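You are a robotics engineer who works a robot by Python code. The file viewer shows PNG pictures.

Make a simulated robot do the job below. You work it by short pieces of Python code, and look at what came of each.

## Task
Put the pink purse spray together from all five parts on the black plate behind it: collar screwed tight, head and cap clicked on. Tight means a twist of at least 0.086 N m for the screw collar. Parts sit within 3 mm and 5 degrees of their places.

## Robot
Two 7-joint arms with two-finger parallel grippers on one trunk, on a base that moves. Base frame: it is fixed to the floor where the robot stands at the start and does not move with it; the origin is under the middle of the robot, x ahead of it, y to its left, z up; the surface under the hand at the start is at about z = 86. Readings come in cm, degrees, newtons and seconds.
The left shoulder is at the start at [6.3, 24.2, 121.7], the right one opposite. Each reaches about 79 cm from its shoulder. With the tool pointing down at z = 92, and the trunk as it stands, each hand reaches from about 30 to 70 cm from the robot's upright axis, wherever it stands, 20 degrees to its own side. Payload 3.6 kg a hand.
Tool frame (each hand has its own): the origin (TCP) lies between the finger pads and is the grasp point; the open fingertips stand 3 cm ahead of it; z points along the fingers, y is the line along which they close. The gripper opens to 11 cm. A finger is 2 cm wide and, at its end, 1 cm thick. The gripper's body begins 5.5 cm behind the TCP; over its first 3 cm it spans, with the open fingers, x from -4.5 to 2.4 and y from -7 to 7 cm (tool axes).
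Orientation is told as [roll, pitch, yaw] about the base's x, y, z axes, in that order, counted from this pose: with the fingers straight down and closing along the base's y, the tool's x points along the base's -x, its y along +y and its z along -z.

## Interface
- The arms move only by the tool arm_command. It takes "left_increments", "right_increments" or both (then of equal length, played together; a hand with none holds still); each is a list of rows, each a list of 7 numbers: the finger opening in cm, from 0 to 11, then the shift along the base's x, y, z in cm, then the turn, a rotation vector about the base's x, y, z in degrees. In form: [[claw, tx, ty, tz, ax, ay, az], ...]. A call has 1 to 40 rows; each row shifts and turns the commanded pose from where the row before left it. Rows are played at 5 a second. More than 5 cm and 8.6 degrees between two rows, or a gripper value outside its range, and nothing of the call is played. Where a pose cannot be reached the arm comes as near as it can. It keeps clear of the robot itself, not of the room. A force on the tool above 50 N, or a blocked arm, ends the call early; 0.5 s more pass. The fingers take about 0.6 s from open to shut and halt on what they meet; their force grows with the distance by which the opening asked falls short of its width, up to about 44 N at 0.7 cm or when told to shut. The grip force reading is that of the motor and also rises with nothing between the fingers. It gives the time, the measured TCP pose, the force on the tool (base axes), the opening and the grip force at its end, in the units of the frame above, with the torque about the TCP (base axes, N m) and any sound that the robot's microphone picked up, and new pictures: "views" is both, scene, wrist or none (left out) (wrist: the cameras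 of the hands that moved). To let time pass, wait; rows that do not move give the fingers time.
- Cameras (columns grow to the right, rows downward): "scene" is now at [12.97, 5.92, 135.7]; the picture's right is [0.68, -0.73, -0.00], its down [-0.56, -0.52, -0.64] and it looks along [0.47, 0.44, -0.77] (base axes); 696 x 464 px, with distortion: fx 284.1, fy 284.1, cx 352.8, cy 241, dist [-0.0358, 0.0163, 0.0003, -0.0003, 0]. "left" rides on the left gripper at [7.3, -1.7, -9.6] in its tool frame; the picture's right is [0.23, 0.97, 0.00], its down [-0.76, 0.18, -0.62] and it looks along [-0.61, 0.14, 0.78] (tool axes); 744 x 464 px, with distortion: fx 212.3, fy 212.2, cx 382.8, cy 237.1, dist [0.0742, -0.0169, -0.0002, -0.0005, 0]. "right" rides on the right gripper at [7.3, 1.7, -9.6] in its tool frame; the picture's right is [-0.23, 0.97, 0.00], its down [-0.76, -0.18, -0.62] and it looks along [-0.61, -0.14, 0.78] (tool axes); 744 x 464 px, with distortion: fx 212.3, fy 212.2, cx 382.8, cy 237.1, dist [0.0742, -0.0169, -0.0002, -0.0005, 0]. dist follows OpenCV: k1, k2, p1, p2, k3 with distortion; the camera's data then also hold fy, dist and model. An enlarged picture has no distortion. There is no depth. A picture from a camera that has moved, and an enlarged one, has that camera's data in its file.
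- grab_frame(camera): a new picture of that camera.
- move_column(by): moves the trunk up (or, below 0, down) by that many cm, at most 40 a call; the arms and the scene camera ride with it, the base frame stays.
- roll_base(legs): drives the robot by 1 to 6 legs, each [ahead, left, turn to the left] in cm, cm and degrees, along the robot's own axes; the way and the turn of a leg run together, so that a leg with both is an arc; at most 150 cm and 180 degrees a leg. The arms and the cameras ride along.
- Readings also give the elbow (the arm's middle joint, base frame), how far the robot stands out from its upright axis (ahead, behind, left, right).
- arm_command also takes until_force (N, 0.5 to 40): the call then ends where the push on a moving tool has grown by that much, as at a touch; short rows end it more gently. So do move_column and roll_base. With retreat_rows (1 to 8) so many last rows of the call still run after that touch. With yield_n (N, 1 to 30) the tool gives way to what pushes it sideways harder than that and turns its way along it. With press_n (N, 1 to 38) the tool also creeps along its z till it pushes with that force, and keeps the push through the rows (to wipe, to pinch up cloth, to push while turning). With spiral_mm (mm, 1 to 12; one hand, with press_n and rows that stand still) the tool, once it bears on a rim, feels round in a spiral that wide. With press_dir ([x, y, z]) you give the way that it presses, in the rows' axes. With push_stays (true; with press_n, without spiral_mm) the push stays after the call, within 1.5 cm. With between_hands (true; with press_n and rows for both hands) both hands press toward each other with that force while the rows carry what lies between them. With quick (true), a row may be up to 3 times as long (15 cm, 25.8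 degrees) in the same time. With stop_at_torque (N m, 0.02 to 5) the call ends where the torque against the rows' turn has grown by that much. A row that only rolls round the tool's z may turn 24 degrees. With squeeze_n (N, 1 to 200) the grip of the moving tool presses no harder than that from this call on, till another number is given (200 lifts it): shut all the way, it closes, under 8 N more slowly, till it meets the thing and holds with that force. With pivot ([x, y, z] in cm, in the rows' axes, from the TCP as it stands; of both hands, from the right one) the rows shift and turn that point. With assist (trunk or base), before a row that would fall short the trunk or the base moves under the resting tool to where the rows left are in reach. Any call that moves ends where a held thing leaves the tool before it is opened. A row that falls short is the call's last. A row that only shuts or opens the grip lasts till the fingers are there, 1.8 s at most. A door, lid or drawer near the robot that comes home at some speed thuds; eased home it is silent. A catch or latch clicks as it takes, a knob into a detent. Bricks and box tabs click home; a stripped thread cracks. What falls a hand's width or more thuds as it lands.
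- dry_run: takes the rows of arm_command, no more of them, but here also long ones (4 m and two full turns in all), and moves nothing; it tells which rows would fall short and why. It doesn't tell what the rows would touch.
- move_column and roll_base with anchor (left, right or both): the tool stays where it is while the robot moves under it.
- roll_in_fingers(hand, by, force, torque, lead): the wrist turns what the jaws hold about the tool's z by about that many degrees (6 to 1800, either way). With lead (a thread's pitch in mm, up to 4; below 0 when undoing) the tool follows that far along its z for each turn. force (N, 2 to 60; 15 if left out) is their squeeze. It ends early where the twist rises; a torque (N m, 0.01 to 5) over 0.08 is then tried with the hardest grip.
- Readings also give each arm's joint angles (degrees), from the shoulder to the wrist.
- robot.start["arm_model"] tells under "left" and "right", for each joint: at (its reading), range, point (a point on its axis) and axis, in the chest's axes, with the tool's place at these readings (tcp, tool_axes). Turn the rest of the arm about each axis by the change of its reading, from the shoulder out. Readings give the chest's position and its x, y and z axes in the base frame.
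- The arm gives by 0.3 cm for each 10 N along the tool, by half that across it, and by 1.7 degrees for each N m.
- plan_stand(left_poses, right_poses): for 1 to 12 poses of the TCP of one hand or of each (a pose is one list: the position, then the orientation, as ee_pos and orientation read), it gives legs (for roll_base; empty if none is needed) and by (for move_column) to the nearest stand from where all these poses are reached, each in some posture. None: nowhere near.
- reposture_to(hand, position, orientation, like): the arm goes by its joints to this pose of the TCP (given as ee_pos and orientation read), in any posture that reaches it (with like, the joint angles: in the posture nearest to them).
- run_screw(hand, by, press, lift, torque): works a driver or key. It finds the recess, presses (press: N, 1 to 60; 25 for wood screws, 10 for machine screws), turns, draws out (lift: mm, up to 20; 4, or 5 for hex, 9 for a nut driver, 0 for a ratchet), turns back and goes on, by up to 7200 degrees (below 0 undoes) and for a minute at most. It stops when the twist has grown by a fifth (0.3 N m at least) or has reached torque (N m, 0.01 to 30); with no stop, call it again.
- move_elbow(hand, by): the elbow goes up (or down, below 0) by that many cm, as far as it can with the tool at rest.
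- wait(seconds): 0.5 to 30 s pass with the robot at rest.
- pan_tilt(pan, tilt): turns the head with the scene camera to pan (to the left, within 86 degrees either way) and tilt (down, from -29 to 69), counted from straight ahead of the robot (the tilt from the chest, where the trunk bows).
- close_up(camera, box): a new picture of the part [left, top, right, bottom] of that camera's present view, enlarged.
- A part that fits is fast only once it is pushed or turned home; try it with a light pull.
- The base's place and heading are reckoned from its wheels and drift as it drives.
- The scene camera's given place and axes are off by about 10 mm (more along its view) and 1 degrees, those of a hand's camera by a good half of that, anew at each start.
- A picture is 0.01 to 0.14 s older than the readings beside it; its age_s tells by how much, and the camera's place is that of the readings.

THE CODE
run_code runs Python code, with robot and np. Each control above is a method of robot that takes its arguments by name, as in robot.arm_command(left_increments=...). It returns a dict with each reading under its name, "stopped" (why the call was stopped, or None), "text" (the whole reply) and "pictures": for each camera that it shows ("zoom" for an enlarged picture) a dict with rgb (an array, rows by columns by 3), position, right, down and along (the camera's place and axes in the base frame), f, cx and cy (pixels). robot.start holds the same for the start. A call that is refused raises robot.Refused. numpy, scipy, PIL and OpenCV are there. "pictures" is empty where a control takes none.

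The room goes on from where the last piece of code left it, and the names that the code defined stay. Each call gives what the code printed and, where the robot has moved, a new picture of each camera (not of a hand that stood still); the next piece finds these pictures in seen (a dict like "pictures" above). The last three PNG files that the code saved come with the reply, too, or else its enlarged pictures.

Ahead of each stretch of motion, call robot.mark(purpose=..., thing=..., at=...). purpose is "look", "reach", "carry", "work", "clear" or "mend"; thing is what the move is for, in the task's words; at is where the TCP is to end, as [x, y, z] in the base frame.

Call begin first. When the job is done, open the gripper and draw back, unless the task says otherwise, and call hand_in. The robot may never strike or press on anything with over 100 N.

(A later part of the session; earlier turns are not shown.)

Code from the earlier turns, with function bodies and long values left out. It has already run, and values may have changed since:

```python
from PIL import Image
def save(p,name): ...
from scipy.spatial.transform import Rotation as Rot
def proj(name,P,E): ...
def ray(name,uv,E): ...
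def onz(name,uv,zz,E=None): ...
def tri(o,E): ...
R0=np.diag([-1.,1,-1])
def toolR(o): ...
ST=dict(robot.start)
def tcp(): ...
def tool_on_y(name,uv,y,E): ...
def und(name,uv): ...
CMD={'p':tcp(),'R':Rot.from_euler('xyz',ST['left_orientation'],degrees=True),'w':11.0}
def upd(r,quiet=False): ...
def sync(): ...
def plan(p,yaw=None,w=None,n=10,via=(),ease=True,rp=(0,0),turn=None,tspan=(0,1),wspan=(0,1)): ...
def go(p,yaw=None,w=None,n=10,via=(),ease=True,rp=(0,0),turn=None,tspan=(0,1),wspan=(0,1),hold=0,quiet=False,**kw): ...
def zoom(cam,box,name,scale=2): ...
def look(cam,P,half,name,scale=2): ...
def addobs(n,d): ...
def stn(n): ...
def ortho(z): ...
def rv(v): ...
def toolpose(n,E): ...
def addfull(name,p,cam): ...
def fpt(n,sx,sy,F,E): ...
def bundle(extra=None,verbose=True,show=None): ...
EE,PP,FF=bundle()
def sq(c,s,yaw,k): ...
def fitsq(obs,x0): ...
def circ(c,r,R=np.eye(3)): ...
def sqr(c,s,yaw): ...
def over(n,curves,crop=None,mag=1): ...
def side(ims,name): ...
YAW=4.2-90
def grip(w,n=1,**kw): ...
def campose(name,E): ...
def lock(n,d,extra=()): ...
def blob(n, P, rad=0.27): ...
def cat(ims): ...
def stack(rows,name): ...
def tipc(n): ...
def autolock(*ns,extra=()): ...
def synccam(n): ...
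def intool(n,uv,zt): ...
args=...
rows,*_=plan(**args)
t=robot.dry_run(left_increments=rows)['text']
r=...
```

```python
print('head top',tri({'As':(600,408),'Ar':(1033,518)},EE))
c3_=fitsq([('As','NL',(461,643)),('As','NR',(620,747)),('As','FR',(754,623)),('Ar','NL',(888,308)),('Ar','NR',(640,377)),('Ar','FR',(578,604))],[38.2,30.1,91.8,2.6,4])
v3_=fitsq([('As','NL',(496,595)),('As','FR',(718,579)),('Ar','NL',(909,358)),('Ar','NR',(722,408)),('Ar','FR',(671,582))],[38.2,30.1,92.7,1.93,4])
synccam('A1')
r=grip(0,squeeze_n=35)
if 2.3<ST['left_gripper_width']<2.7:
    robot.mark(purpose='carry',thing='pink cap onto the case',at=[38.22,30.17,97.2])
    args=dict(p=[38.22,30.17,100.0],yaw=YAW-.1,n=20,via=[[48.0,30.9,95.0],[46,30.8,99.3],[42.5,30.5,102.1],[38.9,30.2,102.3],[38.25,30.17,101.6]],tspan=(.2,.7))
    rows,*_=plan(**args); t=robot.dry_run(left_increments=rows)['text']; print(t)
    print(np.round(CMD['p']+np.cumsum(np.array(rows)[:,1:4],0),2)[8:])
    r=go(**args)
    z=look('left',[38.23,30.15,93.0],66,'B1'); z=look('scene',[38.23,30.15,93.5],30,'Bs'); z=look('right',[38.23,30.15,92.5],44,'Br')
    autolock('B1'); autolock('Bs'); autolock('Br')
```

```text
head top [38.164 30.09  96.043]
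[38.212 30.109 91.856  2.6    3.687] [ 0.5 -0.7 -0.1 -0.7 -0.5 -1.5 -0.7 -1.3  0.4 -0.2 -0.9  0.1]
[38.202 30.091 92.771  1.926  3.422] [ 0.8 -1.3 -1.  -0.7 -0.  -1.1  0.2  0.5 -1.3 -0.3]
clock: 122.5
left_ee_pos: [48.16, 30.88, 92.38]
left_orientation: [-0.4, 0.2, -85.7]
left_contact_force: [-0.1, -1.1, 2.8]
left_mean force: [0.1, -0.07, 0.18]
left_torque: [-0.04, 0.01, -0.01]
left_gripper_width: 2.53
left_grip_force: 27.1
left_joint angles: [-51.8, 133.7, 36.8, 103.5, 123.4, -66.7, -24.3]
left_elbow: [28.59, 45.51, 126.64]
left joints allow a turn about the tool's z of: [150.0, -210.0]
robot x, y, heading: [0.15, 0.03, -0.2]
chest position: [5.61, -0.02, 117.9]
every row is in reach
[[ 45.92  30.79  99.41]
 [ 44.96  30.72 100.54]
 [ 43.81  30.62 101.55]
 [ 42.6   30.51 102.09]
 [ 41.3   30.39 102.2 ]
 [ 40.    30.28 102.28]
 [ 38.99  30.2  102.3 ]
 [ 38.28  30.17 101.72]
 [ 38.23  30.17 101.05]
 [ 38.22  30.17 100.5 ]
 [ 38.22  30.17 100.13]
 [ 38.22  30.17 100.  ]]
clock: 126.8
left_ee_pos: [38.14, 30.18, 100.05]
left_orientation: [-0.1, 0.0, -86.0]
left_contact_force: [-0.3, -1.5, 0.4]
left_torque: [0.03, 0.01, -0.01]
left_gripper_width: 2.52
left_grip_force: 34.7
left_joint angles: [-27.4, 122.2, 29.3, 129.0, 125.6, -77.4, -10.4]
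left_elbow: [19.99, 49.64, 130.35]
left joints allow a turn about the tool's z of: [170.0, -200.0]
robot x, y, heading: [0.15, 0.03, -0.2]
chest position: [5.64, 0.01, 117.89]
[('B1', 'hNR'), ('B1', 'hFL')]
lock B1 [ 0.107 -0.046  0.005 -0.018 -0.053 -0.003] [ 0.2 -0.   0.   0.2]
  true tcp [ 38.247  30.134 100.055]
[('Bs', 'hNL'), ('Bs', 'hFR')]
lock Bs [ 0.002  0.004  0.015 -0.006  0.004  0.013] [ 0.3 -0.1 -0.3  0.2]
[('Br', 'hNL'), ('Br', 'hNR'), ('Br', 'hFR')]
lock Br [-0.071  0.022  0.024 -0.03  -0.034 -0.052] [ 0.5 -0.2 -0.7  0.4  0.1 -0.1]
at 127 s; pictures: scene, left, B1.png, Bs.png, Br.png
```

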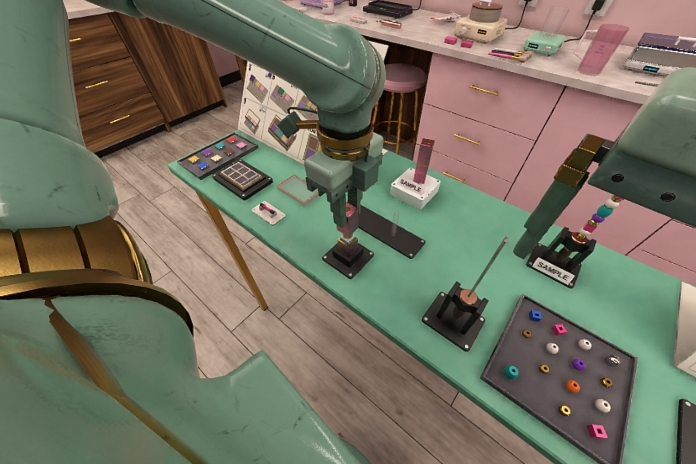

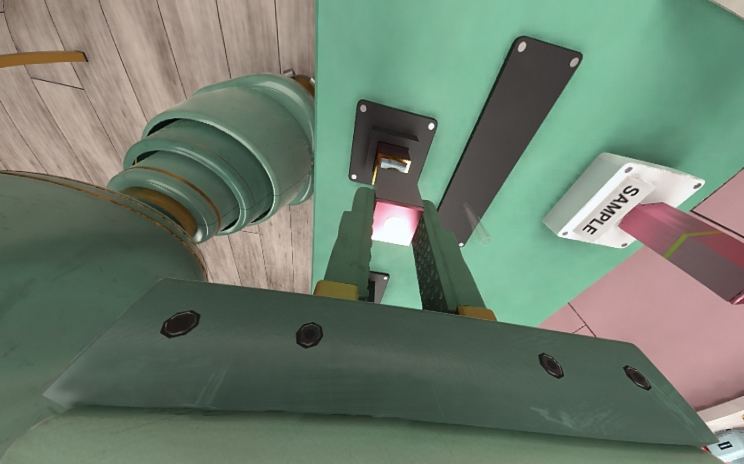

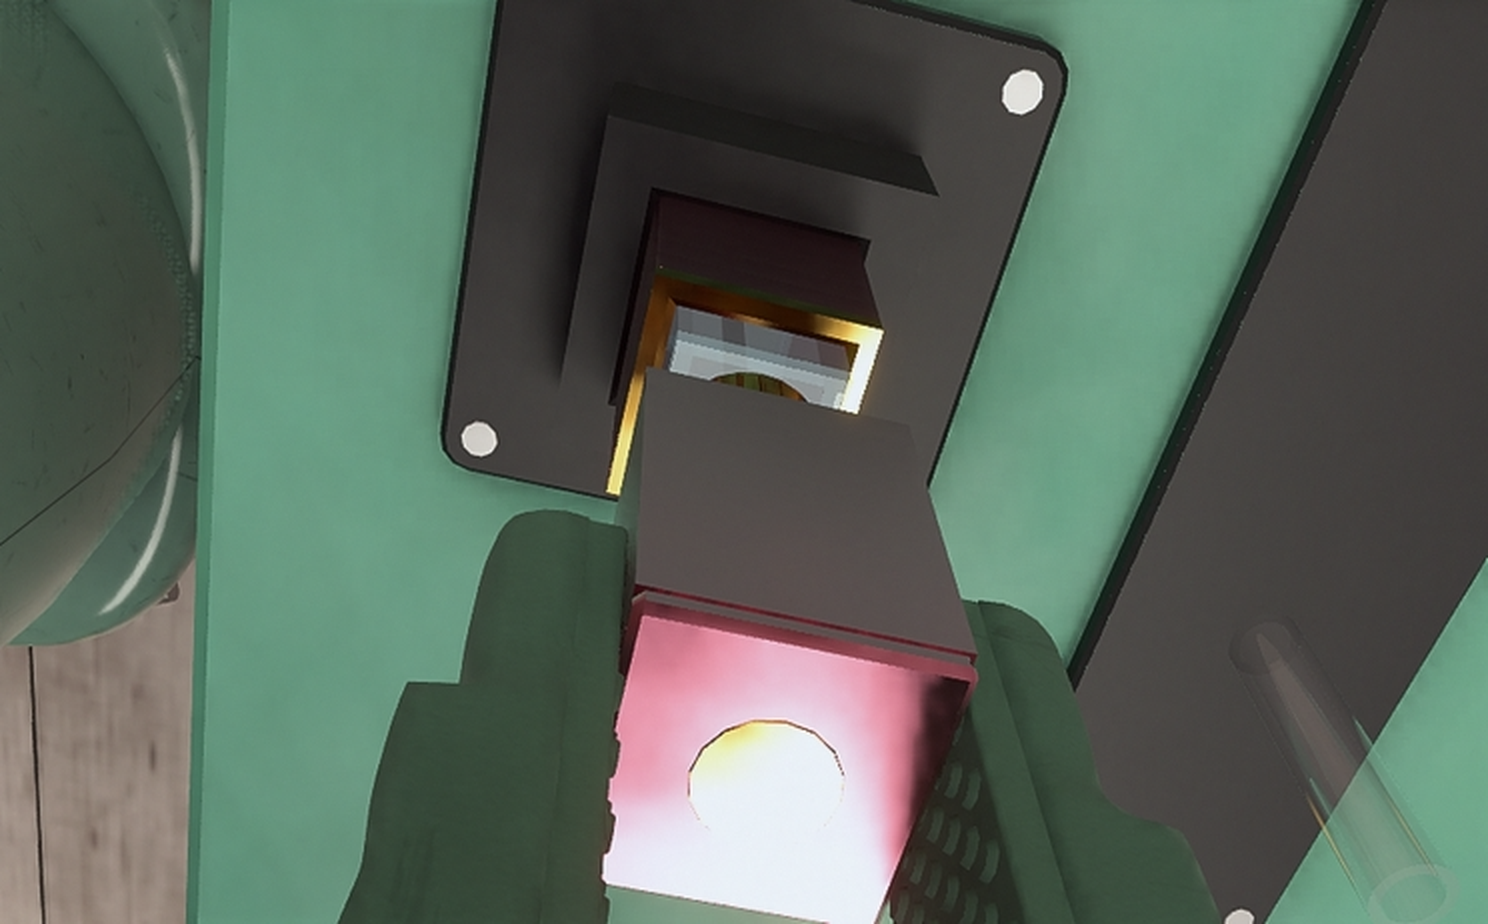

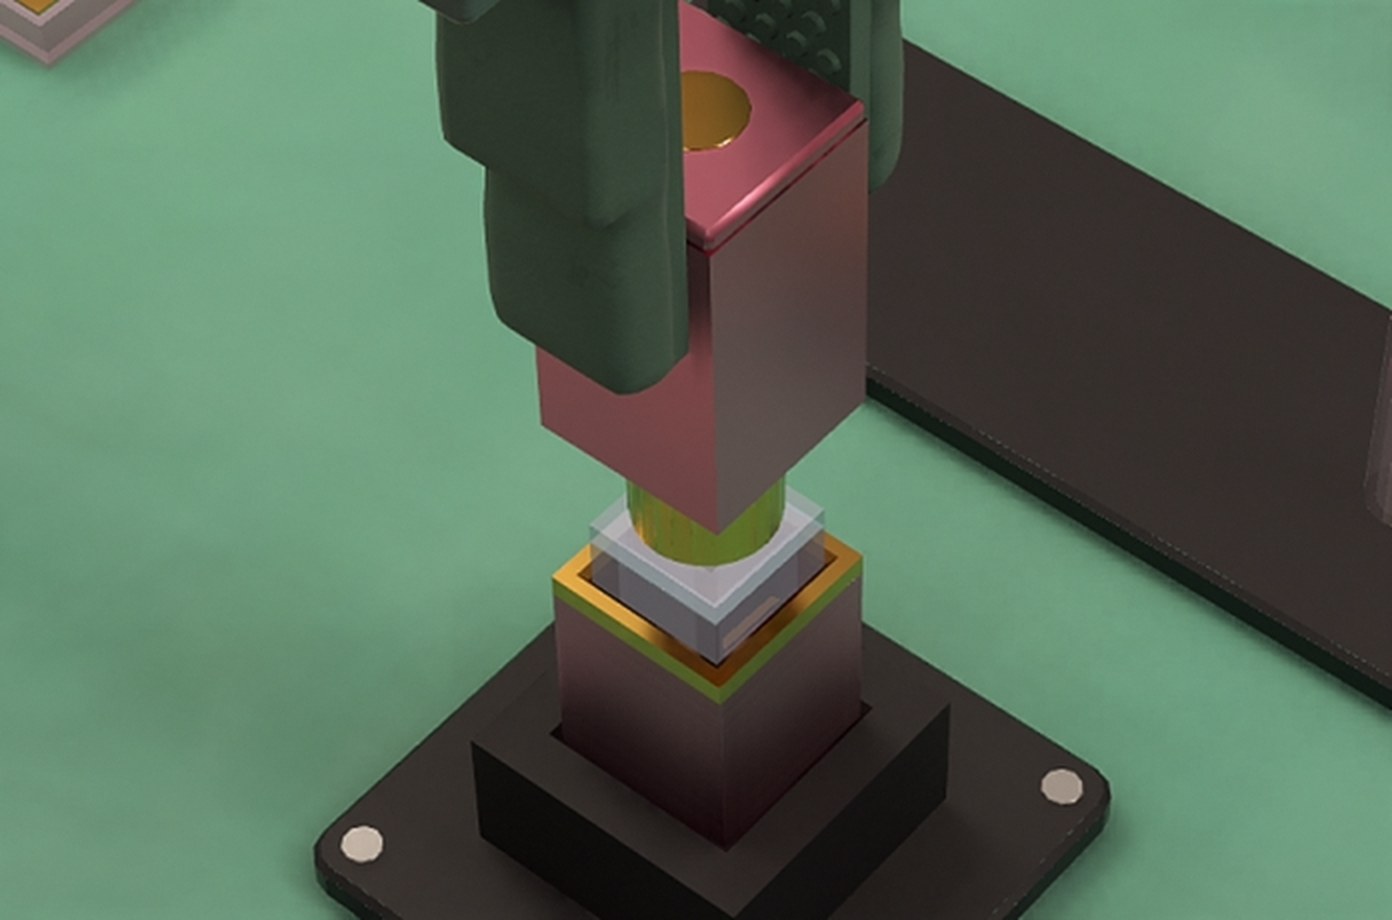

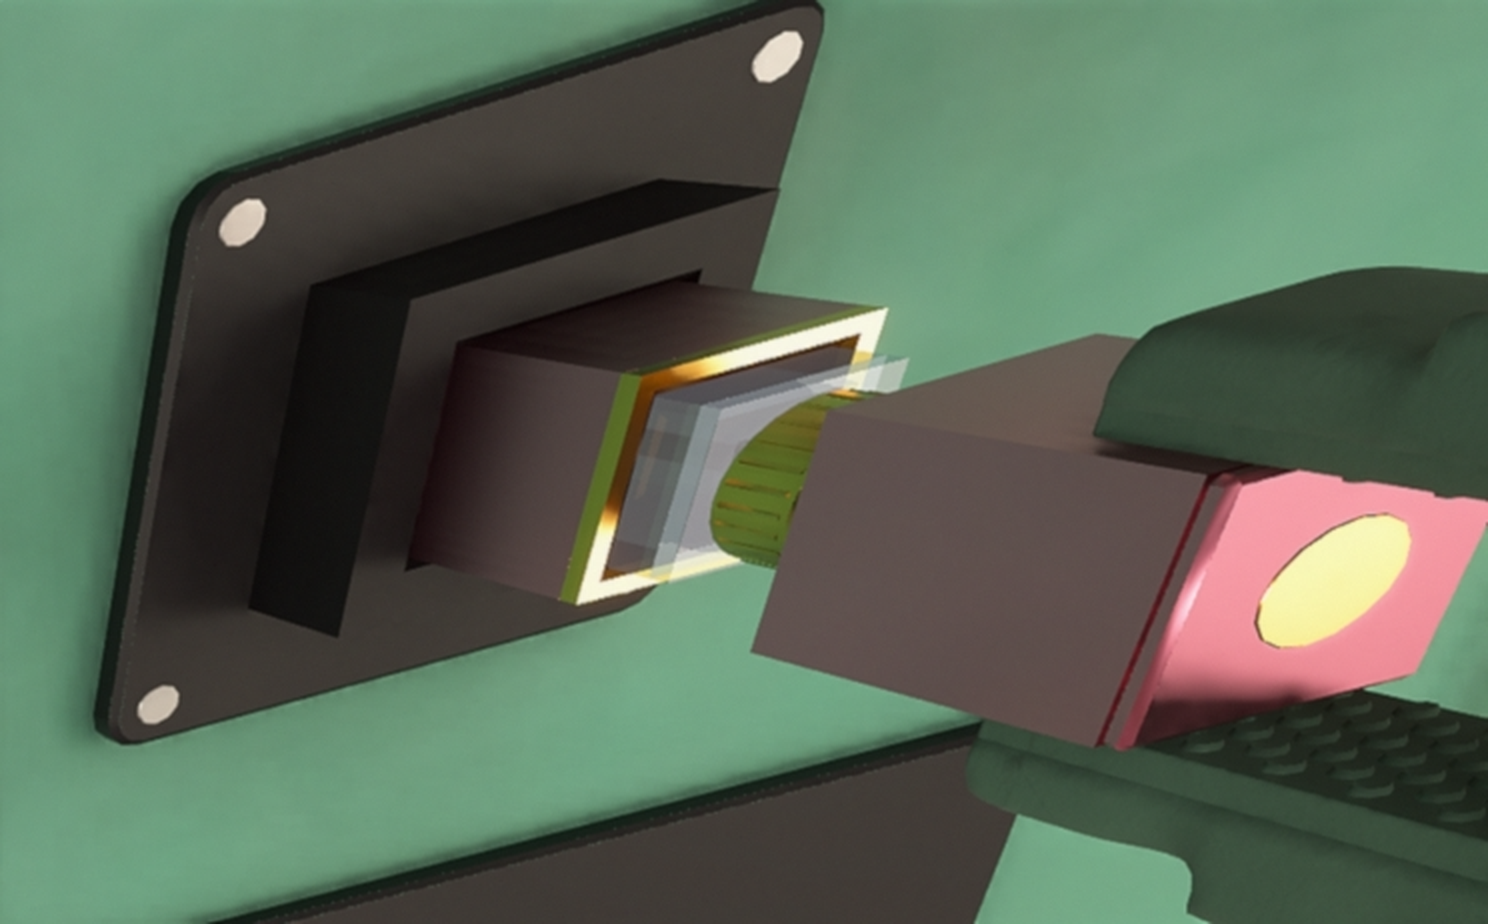

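```python
kb=fitsq([('B1','NL',(647,367)),('B1','FL',(909,425)),('Bs','NL',(541,424)),('Bs','NR',(718,536)),('Bs','FR',(865,402)),('Br','NL',(1098,334)),('Br','NR',(829,411)),('Br','FR',(751,651))],[38.2,30.1,94.6,2.6,4])
c4_=fitsq([('B1','NL',(656,276)),('B1','FL',(884,330)),('B1','NR',(606,493)),('Bs','NL',(551,577)),('Bs','NR',(721,688)),('Bs','FR',(863,557)),('Br','NL',(888,308)),('Br','NR',(640,377)),('Br','FR',(578,604))],[38.2,30.1,91.8,2.6,4])
print(tri({'B1':(766,784),'Br':(1334,581)},EE))
p,T=toolpose('B1',EE); print(Rot.from_matrix(T@R0.T).as_euler('xyz',degrees=True))
```

```text
[38.216 30.137 94.558  2.589  3.916] [-0.2 -0.5 -1.2  0.4  0.  -0.5 -0.9 -0.8 -0.7 -1.5 -0.2  0.2 -0.8 -0.7 -0.2  0.7]
[38.225 30.136 91.825  2.603  3.552] [-1.4 -0.8 -1.4  0.3  0.2 -0.4  0.4 -0.5 -0.7 -0.3 -0.1 -1.7 -0.6 -0.3  0.7  0.2 -1.2  0.7]
[38.229 30.178 99.269]
[ -0.048  -0.022 -86.003]
at 127 s; pictures: none, as the robot has not moved
```

```python
synccam('B1')
r=go(CMD['p']+np.array([0.005,0,-2.85]),turn=-.35,n=13,until_force=8)
z=look('left',[38.23,30.15,92.5],66,'C1'); z=look('scene',[38.23,30.15,93],30,'Cs'); z=look('right',[38.23,30.15,92.5],44,'Cr')
autolock('C1'); autolock('Cs'); autolock('Cr')
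```

```text
clock: 129.7
left_ee_pos: [38.14, 30.19, 97.44]
left_orientation: [0.3, 0.1, -86.5]
left_contact_force: [0.3, 1.1, 6.7]
left_torque: [0.11, -0.04, -0.03]
left_gripper_width: 2.52
left_grip_force: 35.1
left_joint angles: [-33.3, 121.7, 30.1, 129.0, 119.3, -74.5, -9.6]
left_elbow: [21.25, 50.06, 129.16]
left joints allow a turn about the tool's z of: [170.0, -200.0]
robot x, y, heading: [0.15, 0.03, -0.2]
chest position: [5.59, -0.07, 117.92]
[('C1', 'hNR'), ('C1', 'hFL')]
lock C1 [ 0.024 -0.058 -0.021 -0.022 -0.009  0.01 ] [ 0.3 -0.  -0.2  0.1]
  true tcp [38.164 30.132 97.419]
[('Cs', 'hNL'), ('Cs', 'hFR')]
lock Cs [ 0.004 -0.001  0.017  0.003  0.008  0.007] [ 0.3 -0.1 -0.3  0.1]
[('Cr', 'hNL'), ('Cr', 'hNR'), ('Cr', 'hFR')]
lock Cr [-0.071  0.024  0.024 -0.03  -0.037 -0.05 ] [ 0.5 -0.2 -0.7  0.4  0.  -0.1]
at 130 s; pictures: scene, left, C1.png, Cs.png, Cr.png
```

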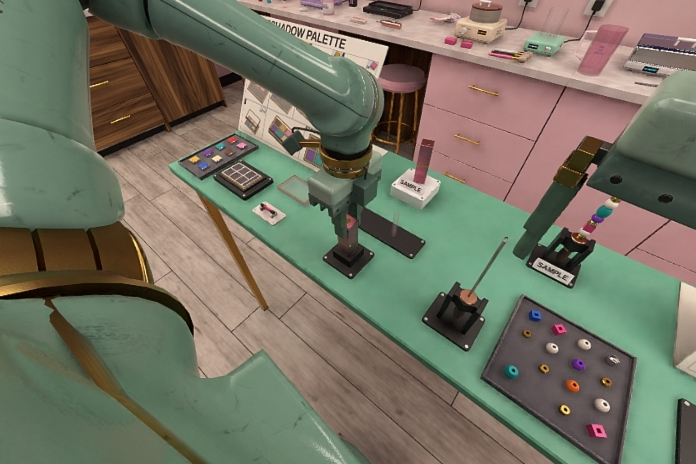

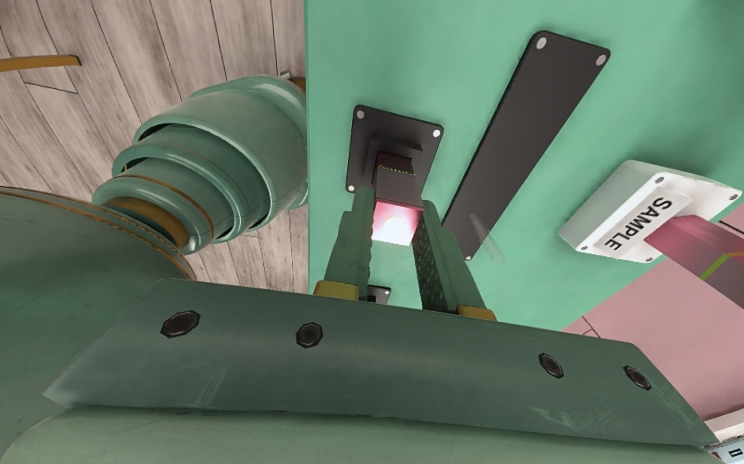

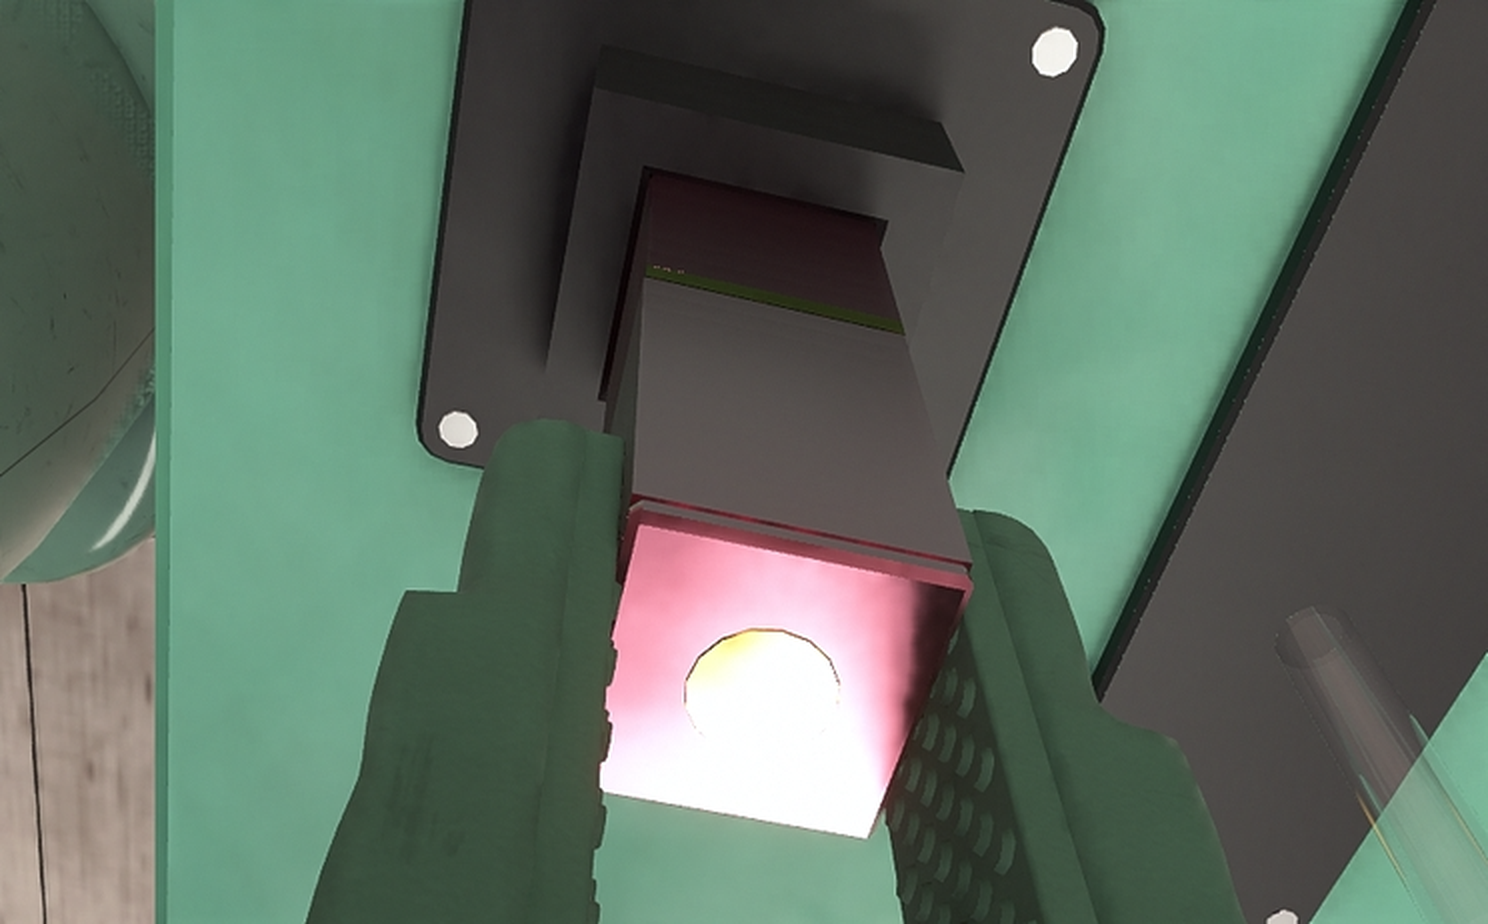

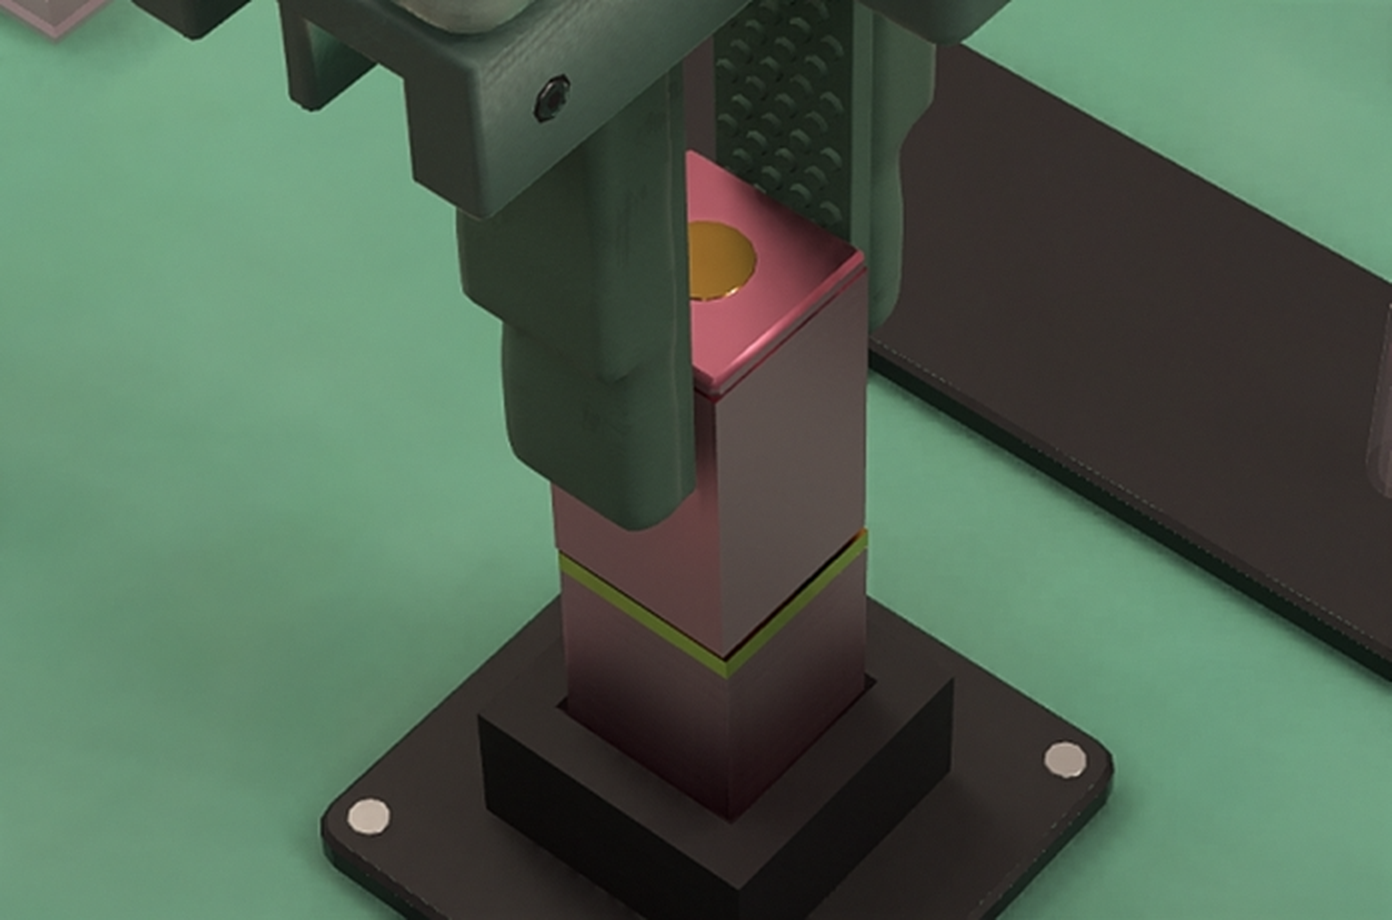

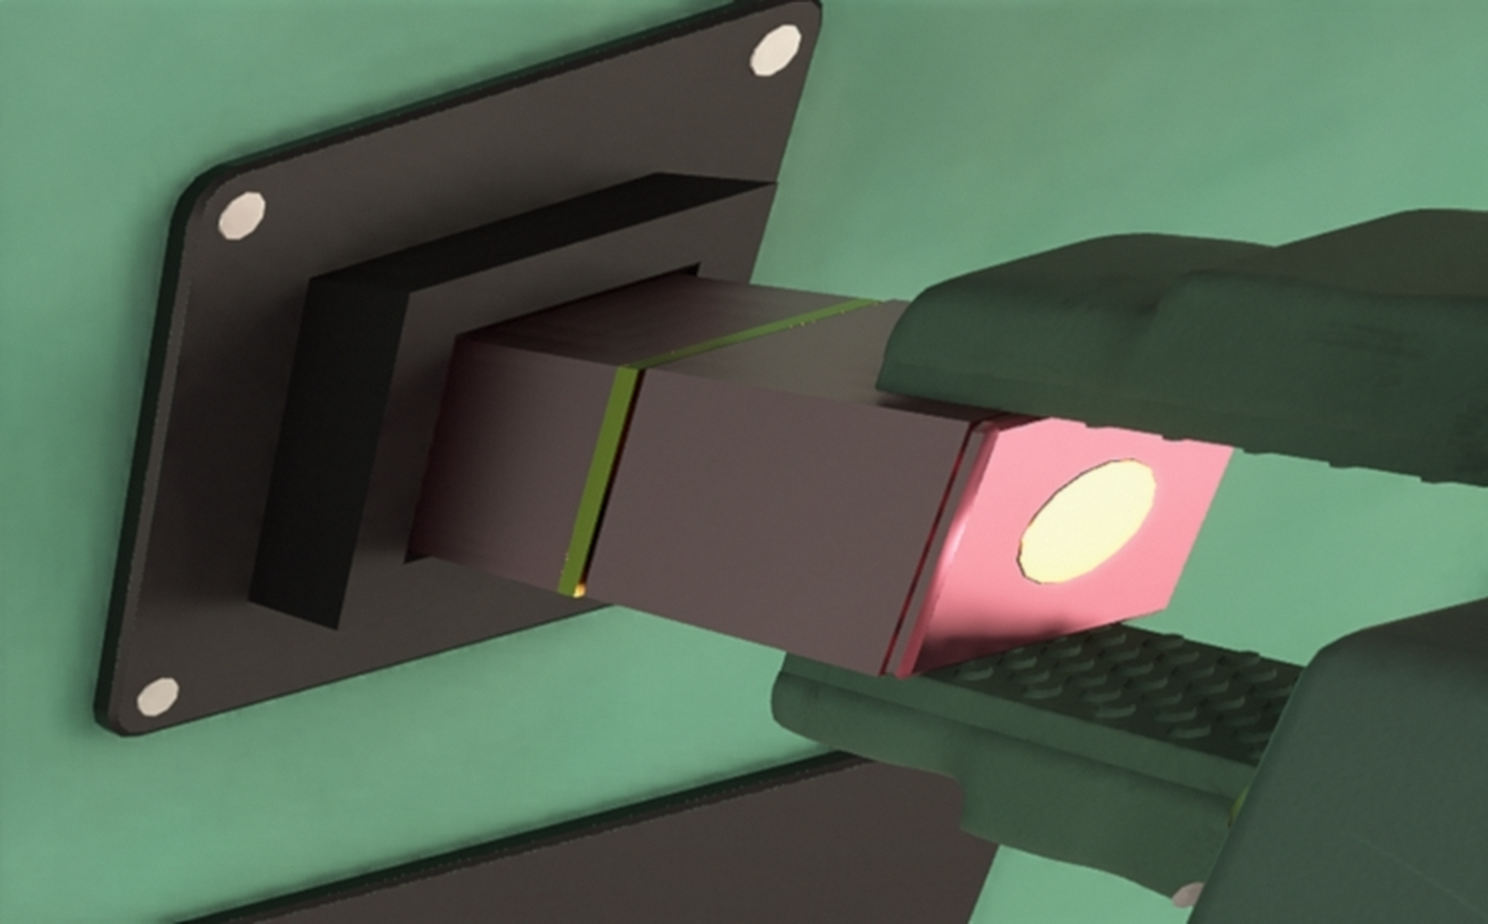

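```python
robot.mark(purpose='work',thing='pink cap',at=[38.2,30.13,97.3])
r=robot.arm_command(left_increments=[[0,0.01,0,0,0,0,0]]*2+[[0,0,0,0,0,0,0]]*4,press_n=22); upd(r)
z=look('left',[38.23,30.15,92.5],66,'D1'); z=look('scene',[38.23,30.15,93],30,'Ds'); z=look('right',[38.23,30.15,92.5],44,'Dr')
autolock('D1'); autolock('Ds'); autolock('Dr')
```

```text
clock: 131.0
left_ee_pos: [38.19, 30.18, 97.47]
left_orientation: [0.4, 0.2, -86.6]
left_contact_force: [-0.7, 0.7, 22.7]
left_mean force: [-1.17, 0.47, 21.15]
left_torque: [0.12, 0.14, 0.02]
left_gripper_width: 2.52
left_grip_force: 34.4
left_joint angles: [-33.7, 121.9, 30.1, 128.8, 119.1, -74.2, -9.7]
left_elbow: [21.38, 49.7, 129.2]
left joints allow a turn about the tool's z of: [170.0, -200.0]
robot x, y, heading: [0.15, 0.03, -0.2]
chest position: [5.38, -0.12, 118.0]
heard: snap
[('D1', 'hNR'), ('D1', 'hFL')]
lock D1 [-0.007 -0.055 -0.127 -0.017 -0.     0.031] [ 0.9 -0.3 -0.8  0.1]
  true tcp [38.183 30.125 97.343]
[('Ds', 'hNL'), ('Ds', 'hFR')]
lock Ds [0.002 0.    0.018 0.001 0.005 0.004] [ 0.3 -0.1 -0.3  0.1]
[('Dr', 'hNL'), ('Dr', 'hNR'), ('Dr', 'hFR')]
lock Dr [-0.017  0.037  0.043 -0.081  0.014 -0.03 ] [ 0.2 -0.2 -0.6  0.6  0.4 -0.4]
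at 131 s; pictures: scene, D1.png, Ds.png, Dr.png
```

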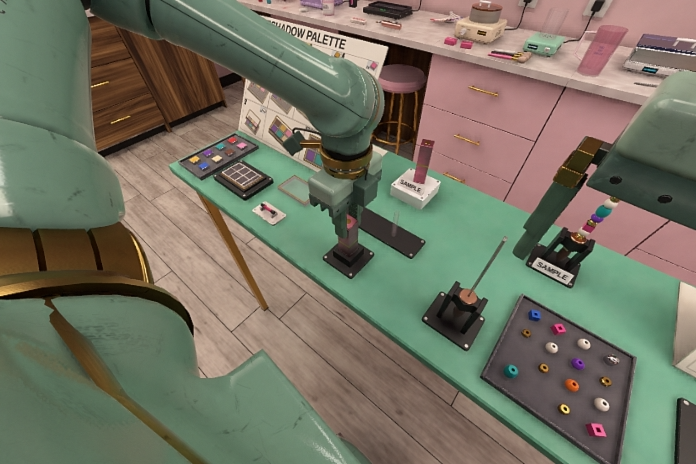

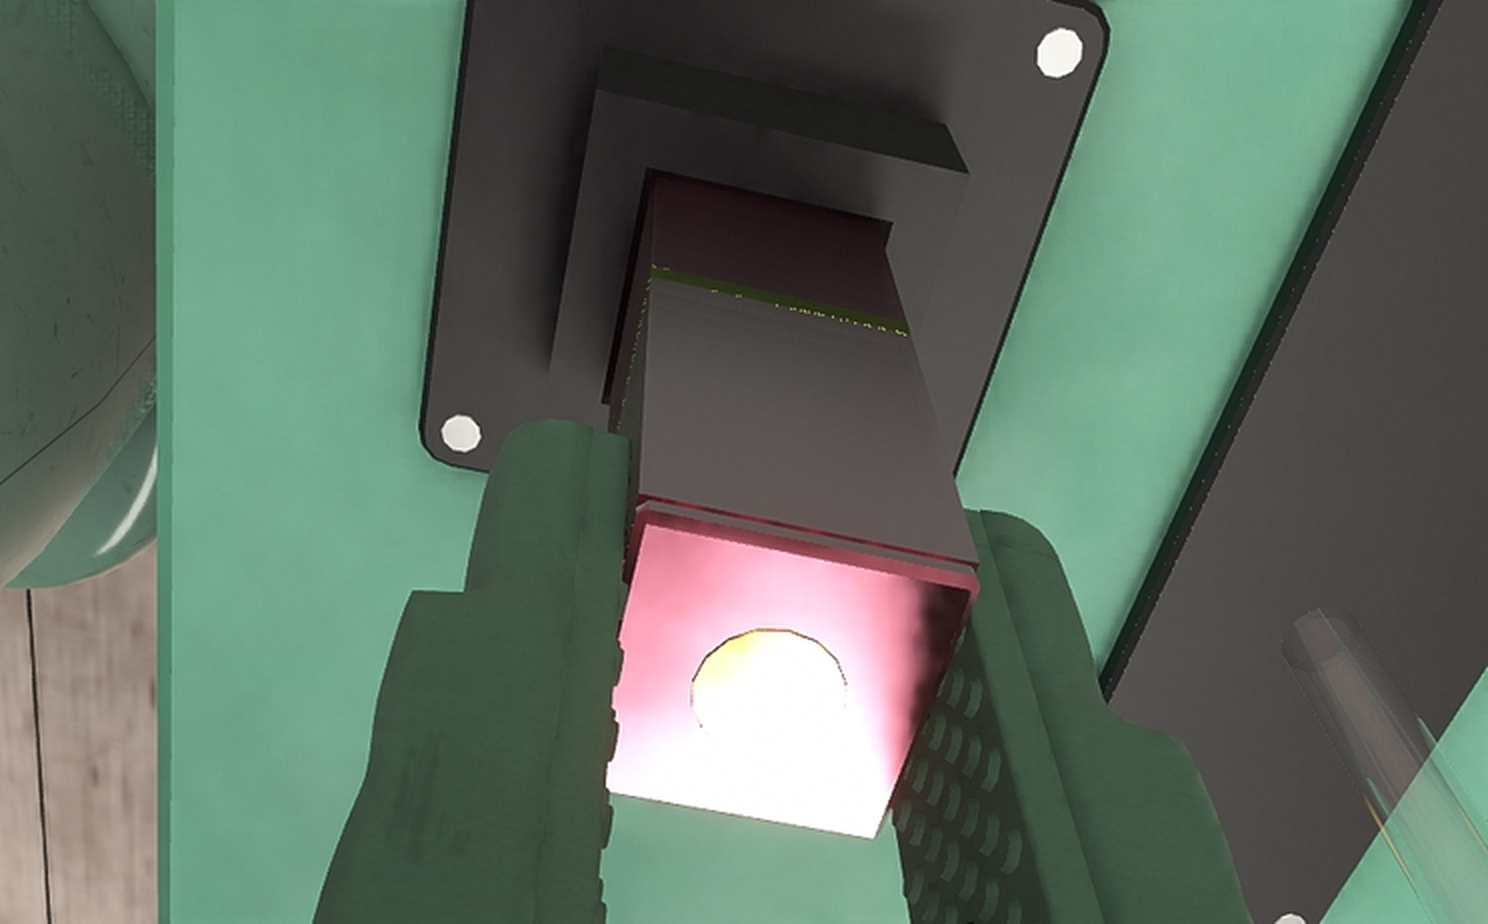

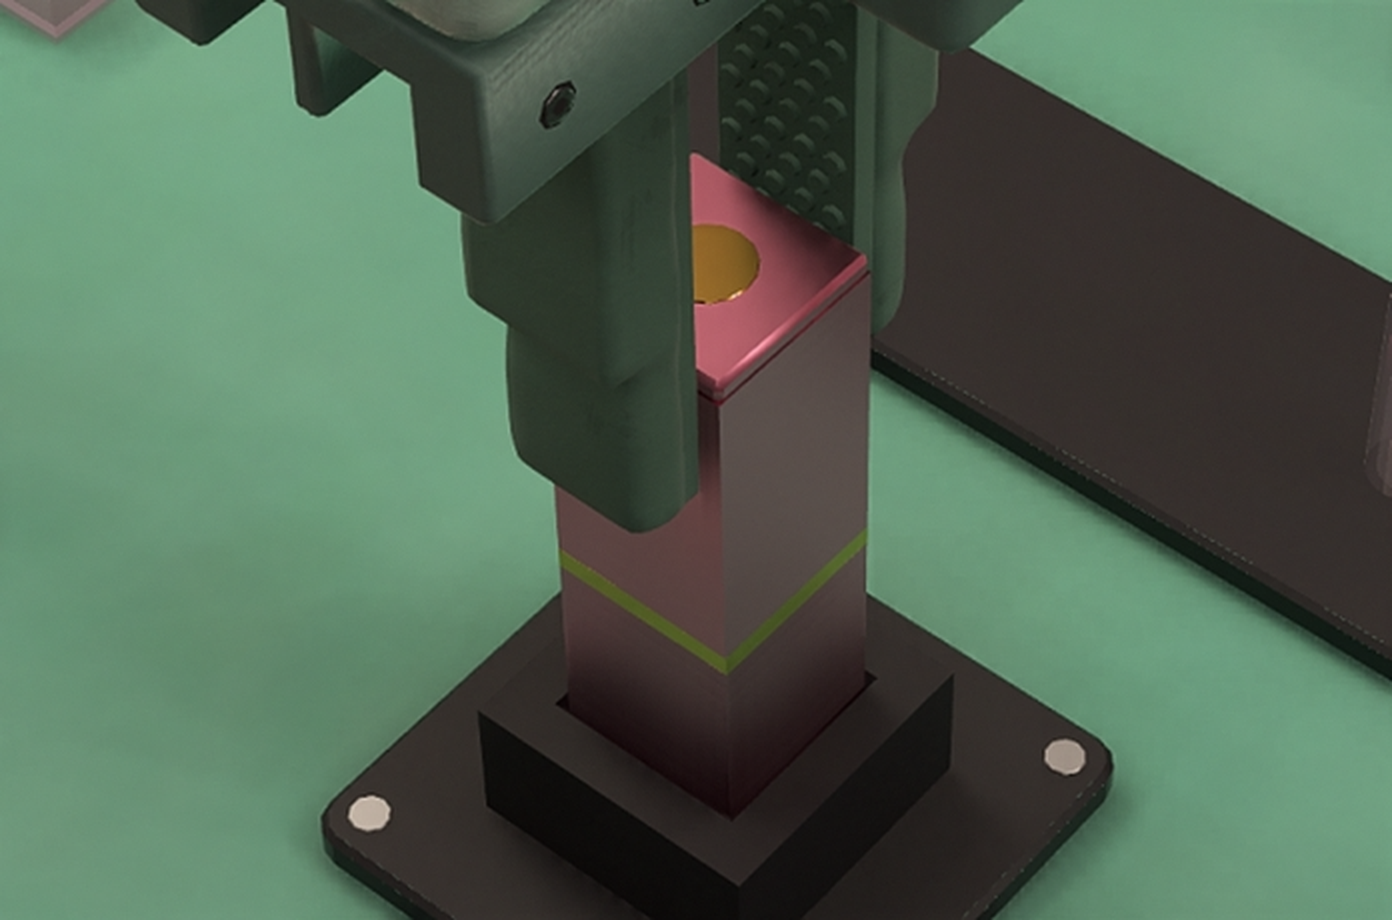

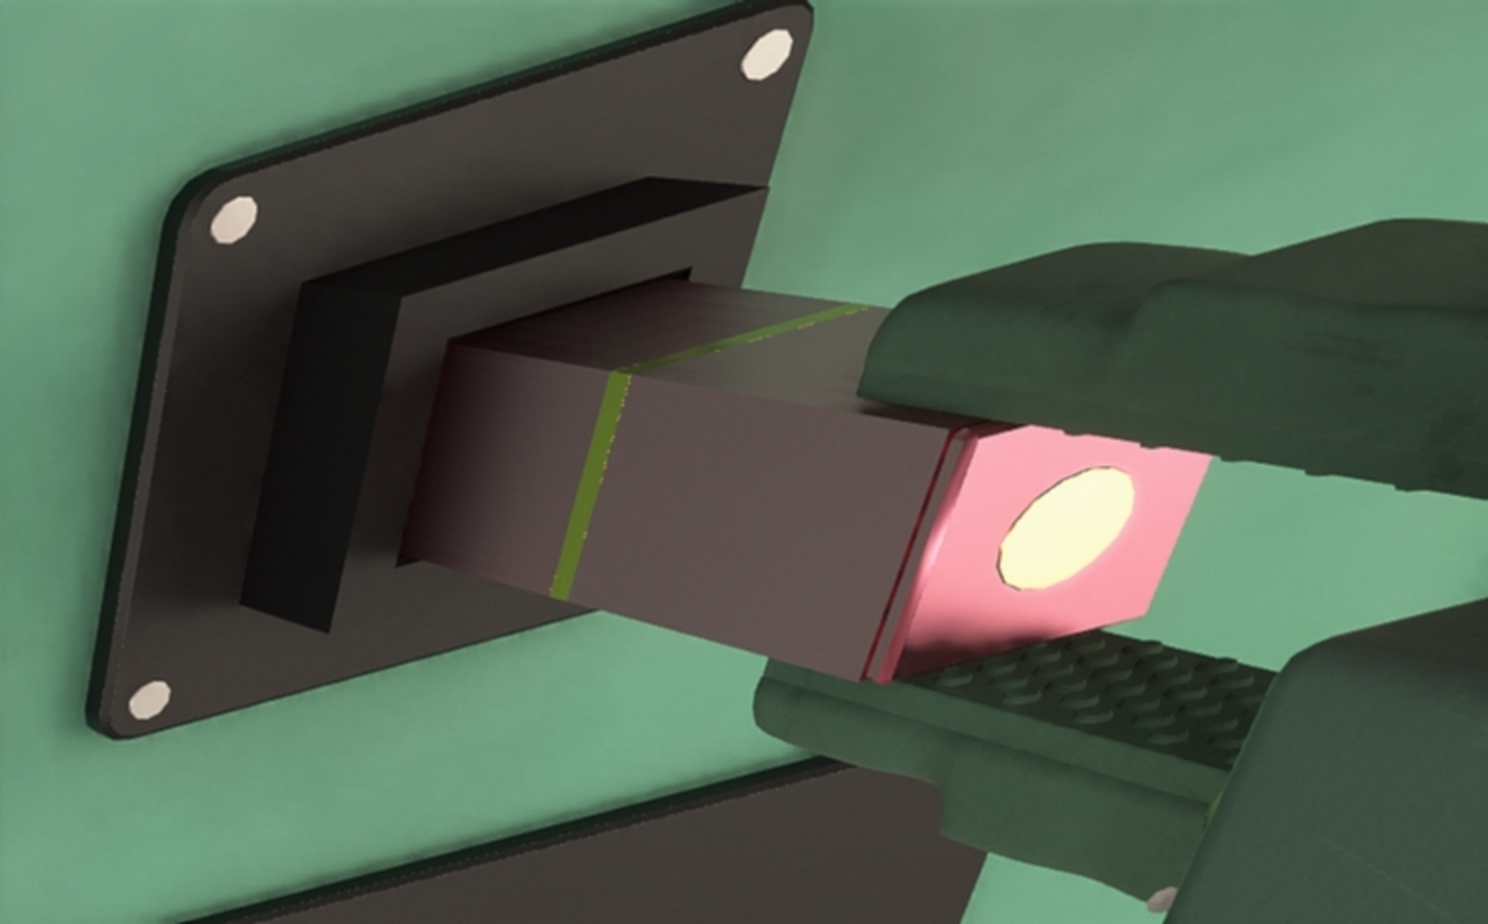

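```python
robot.mark(purpose='work',thing='pink cap (light pull to check it)',at=[38.2,30.13,97.6])
r=robot.arm_command(left_increments=[[0,0,0,d,0,0,0] for d in (.3,.3,.25,.15)]+[[0,0,0,0,0,0,0]]*2); upd(r)
z=look('left',[38.23,30.15,92.5],66,'E1'); z=look('scene',[38.23,30.15,93],30,'Es'); z=look('right',[38.23,30.15,92.5],44,'Er')
autolock('E1'); autolock('Es'); autolock('Er')
```

```text
clock: 132.3
left_ee_pos: [38.12, 30.11, 97.47]
left_orientation: [0.1, -0.1, -86.5]
left_contact_force: [0.3, -0.9, -1.3]
left_mean force: [0.75, -0.22, -1.02]
left_torque: [0.0, -0.08, -0.01]
left_gripper_width: 2.52
left_grip_force: 34.9
left_joint angles: [-32.9, 121.7, 29.8, 129.1, 119.6, -74.3, -9.8]
left_elbow: [21.01, 49.9, 128.88]
left joints allow a turn about the tool's z of: [170.0, -200.0]
robot x, y, heading: [0.15, 0.03, -0.2]
chest position: [5.63, 0.0, 117.85]
[('E1', 'hNR'), ('E1', 'hFL')]
lock E1 [ 0.099  0.055 -0.023  0.023 -0.039  0.011] [ 0.3 -0.   0.  -0. ]
  true tcp [38.219 30.165 97.447]
[('Es', 'hNL'), ('Es', 'hFR')]
lock Es [0.002 0.    0.016 0.001 0.004 0.011] [ 0.3 -0.1 -0.3  0.1]
[('Er', 'hNL'), ('Er', 'hNR'), ('Er', 'hFR')]
lock Er [ 0.003  0.023  0.033 -0.051  0.012  0.01 ] [ 0.2  0.1 -0.5  0.3  0.3 -0.4]
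at 132 s; pictures: scene, E1.png, Es.png, Er.png
```

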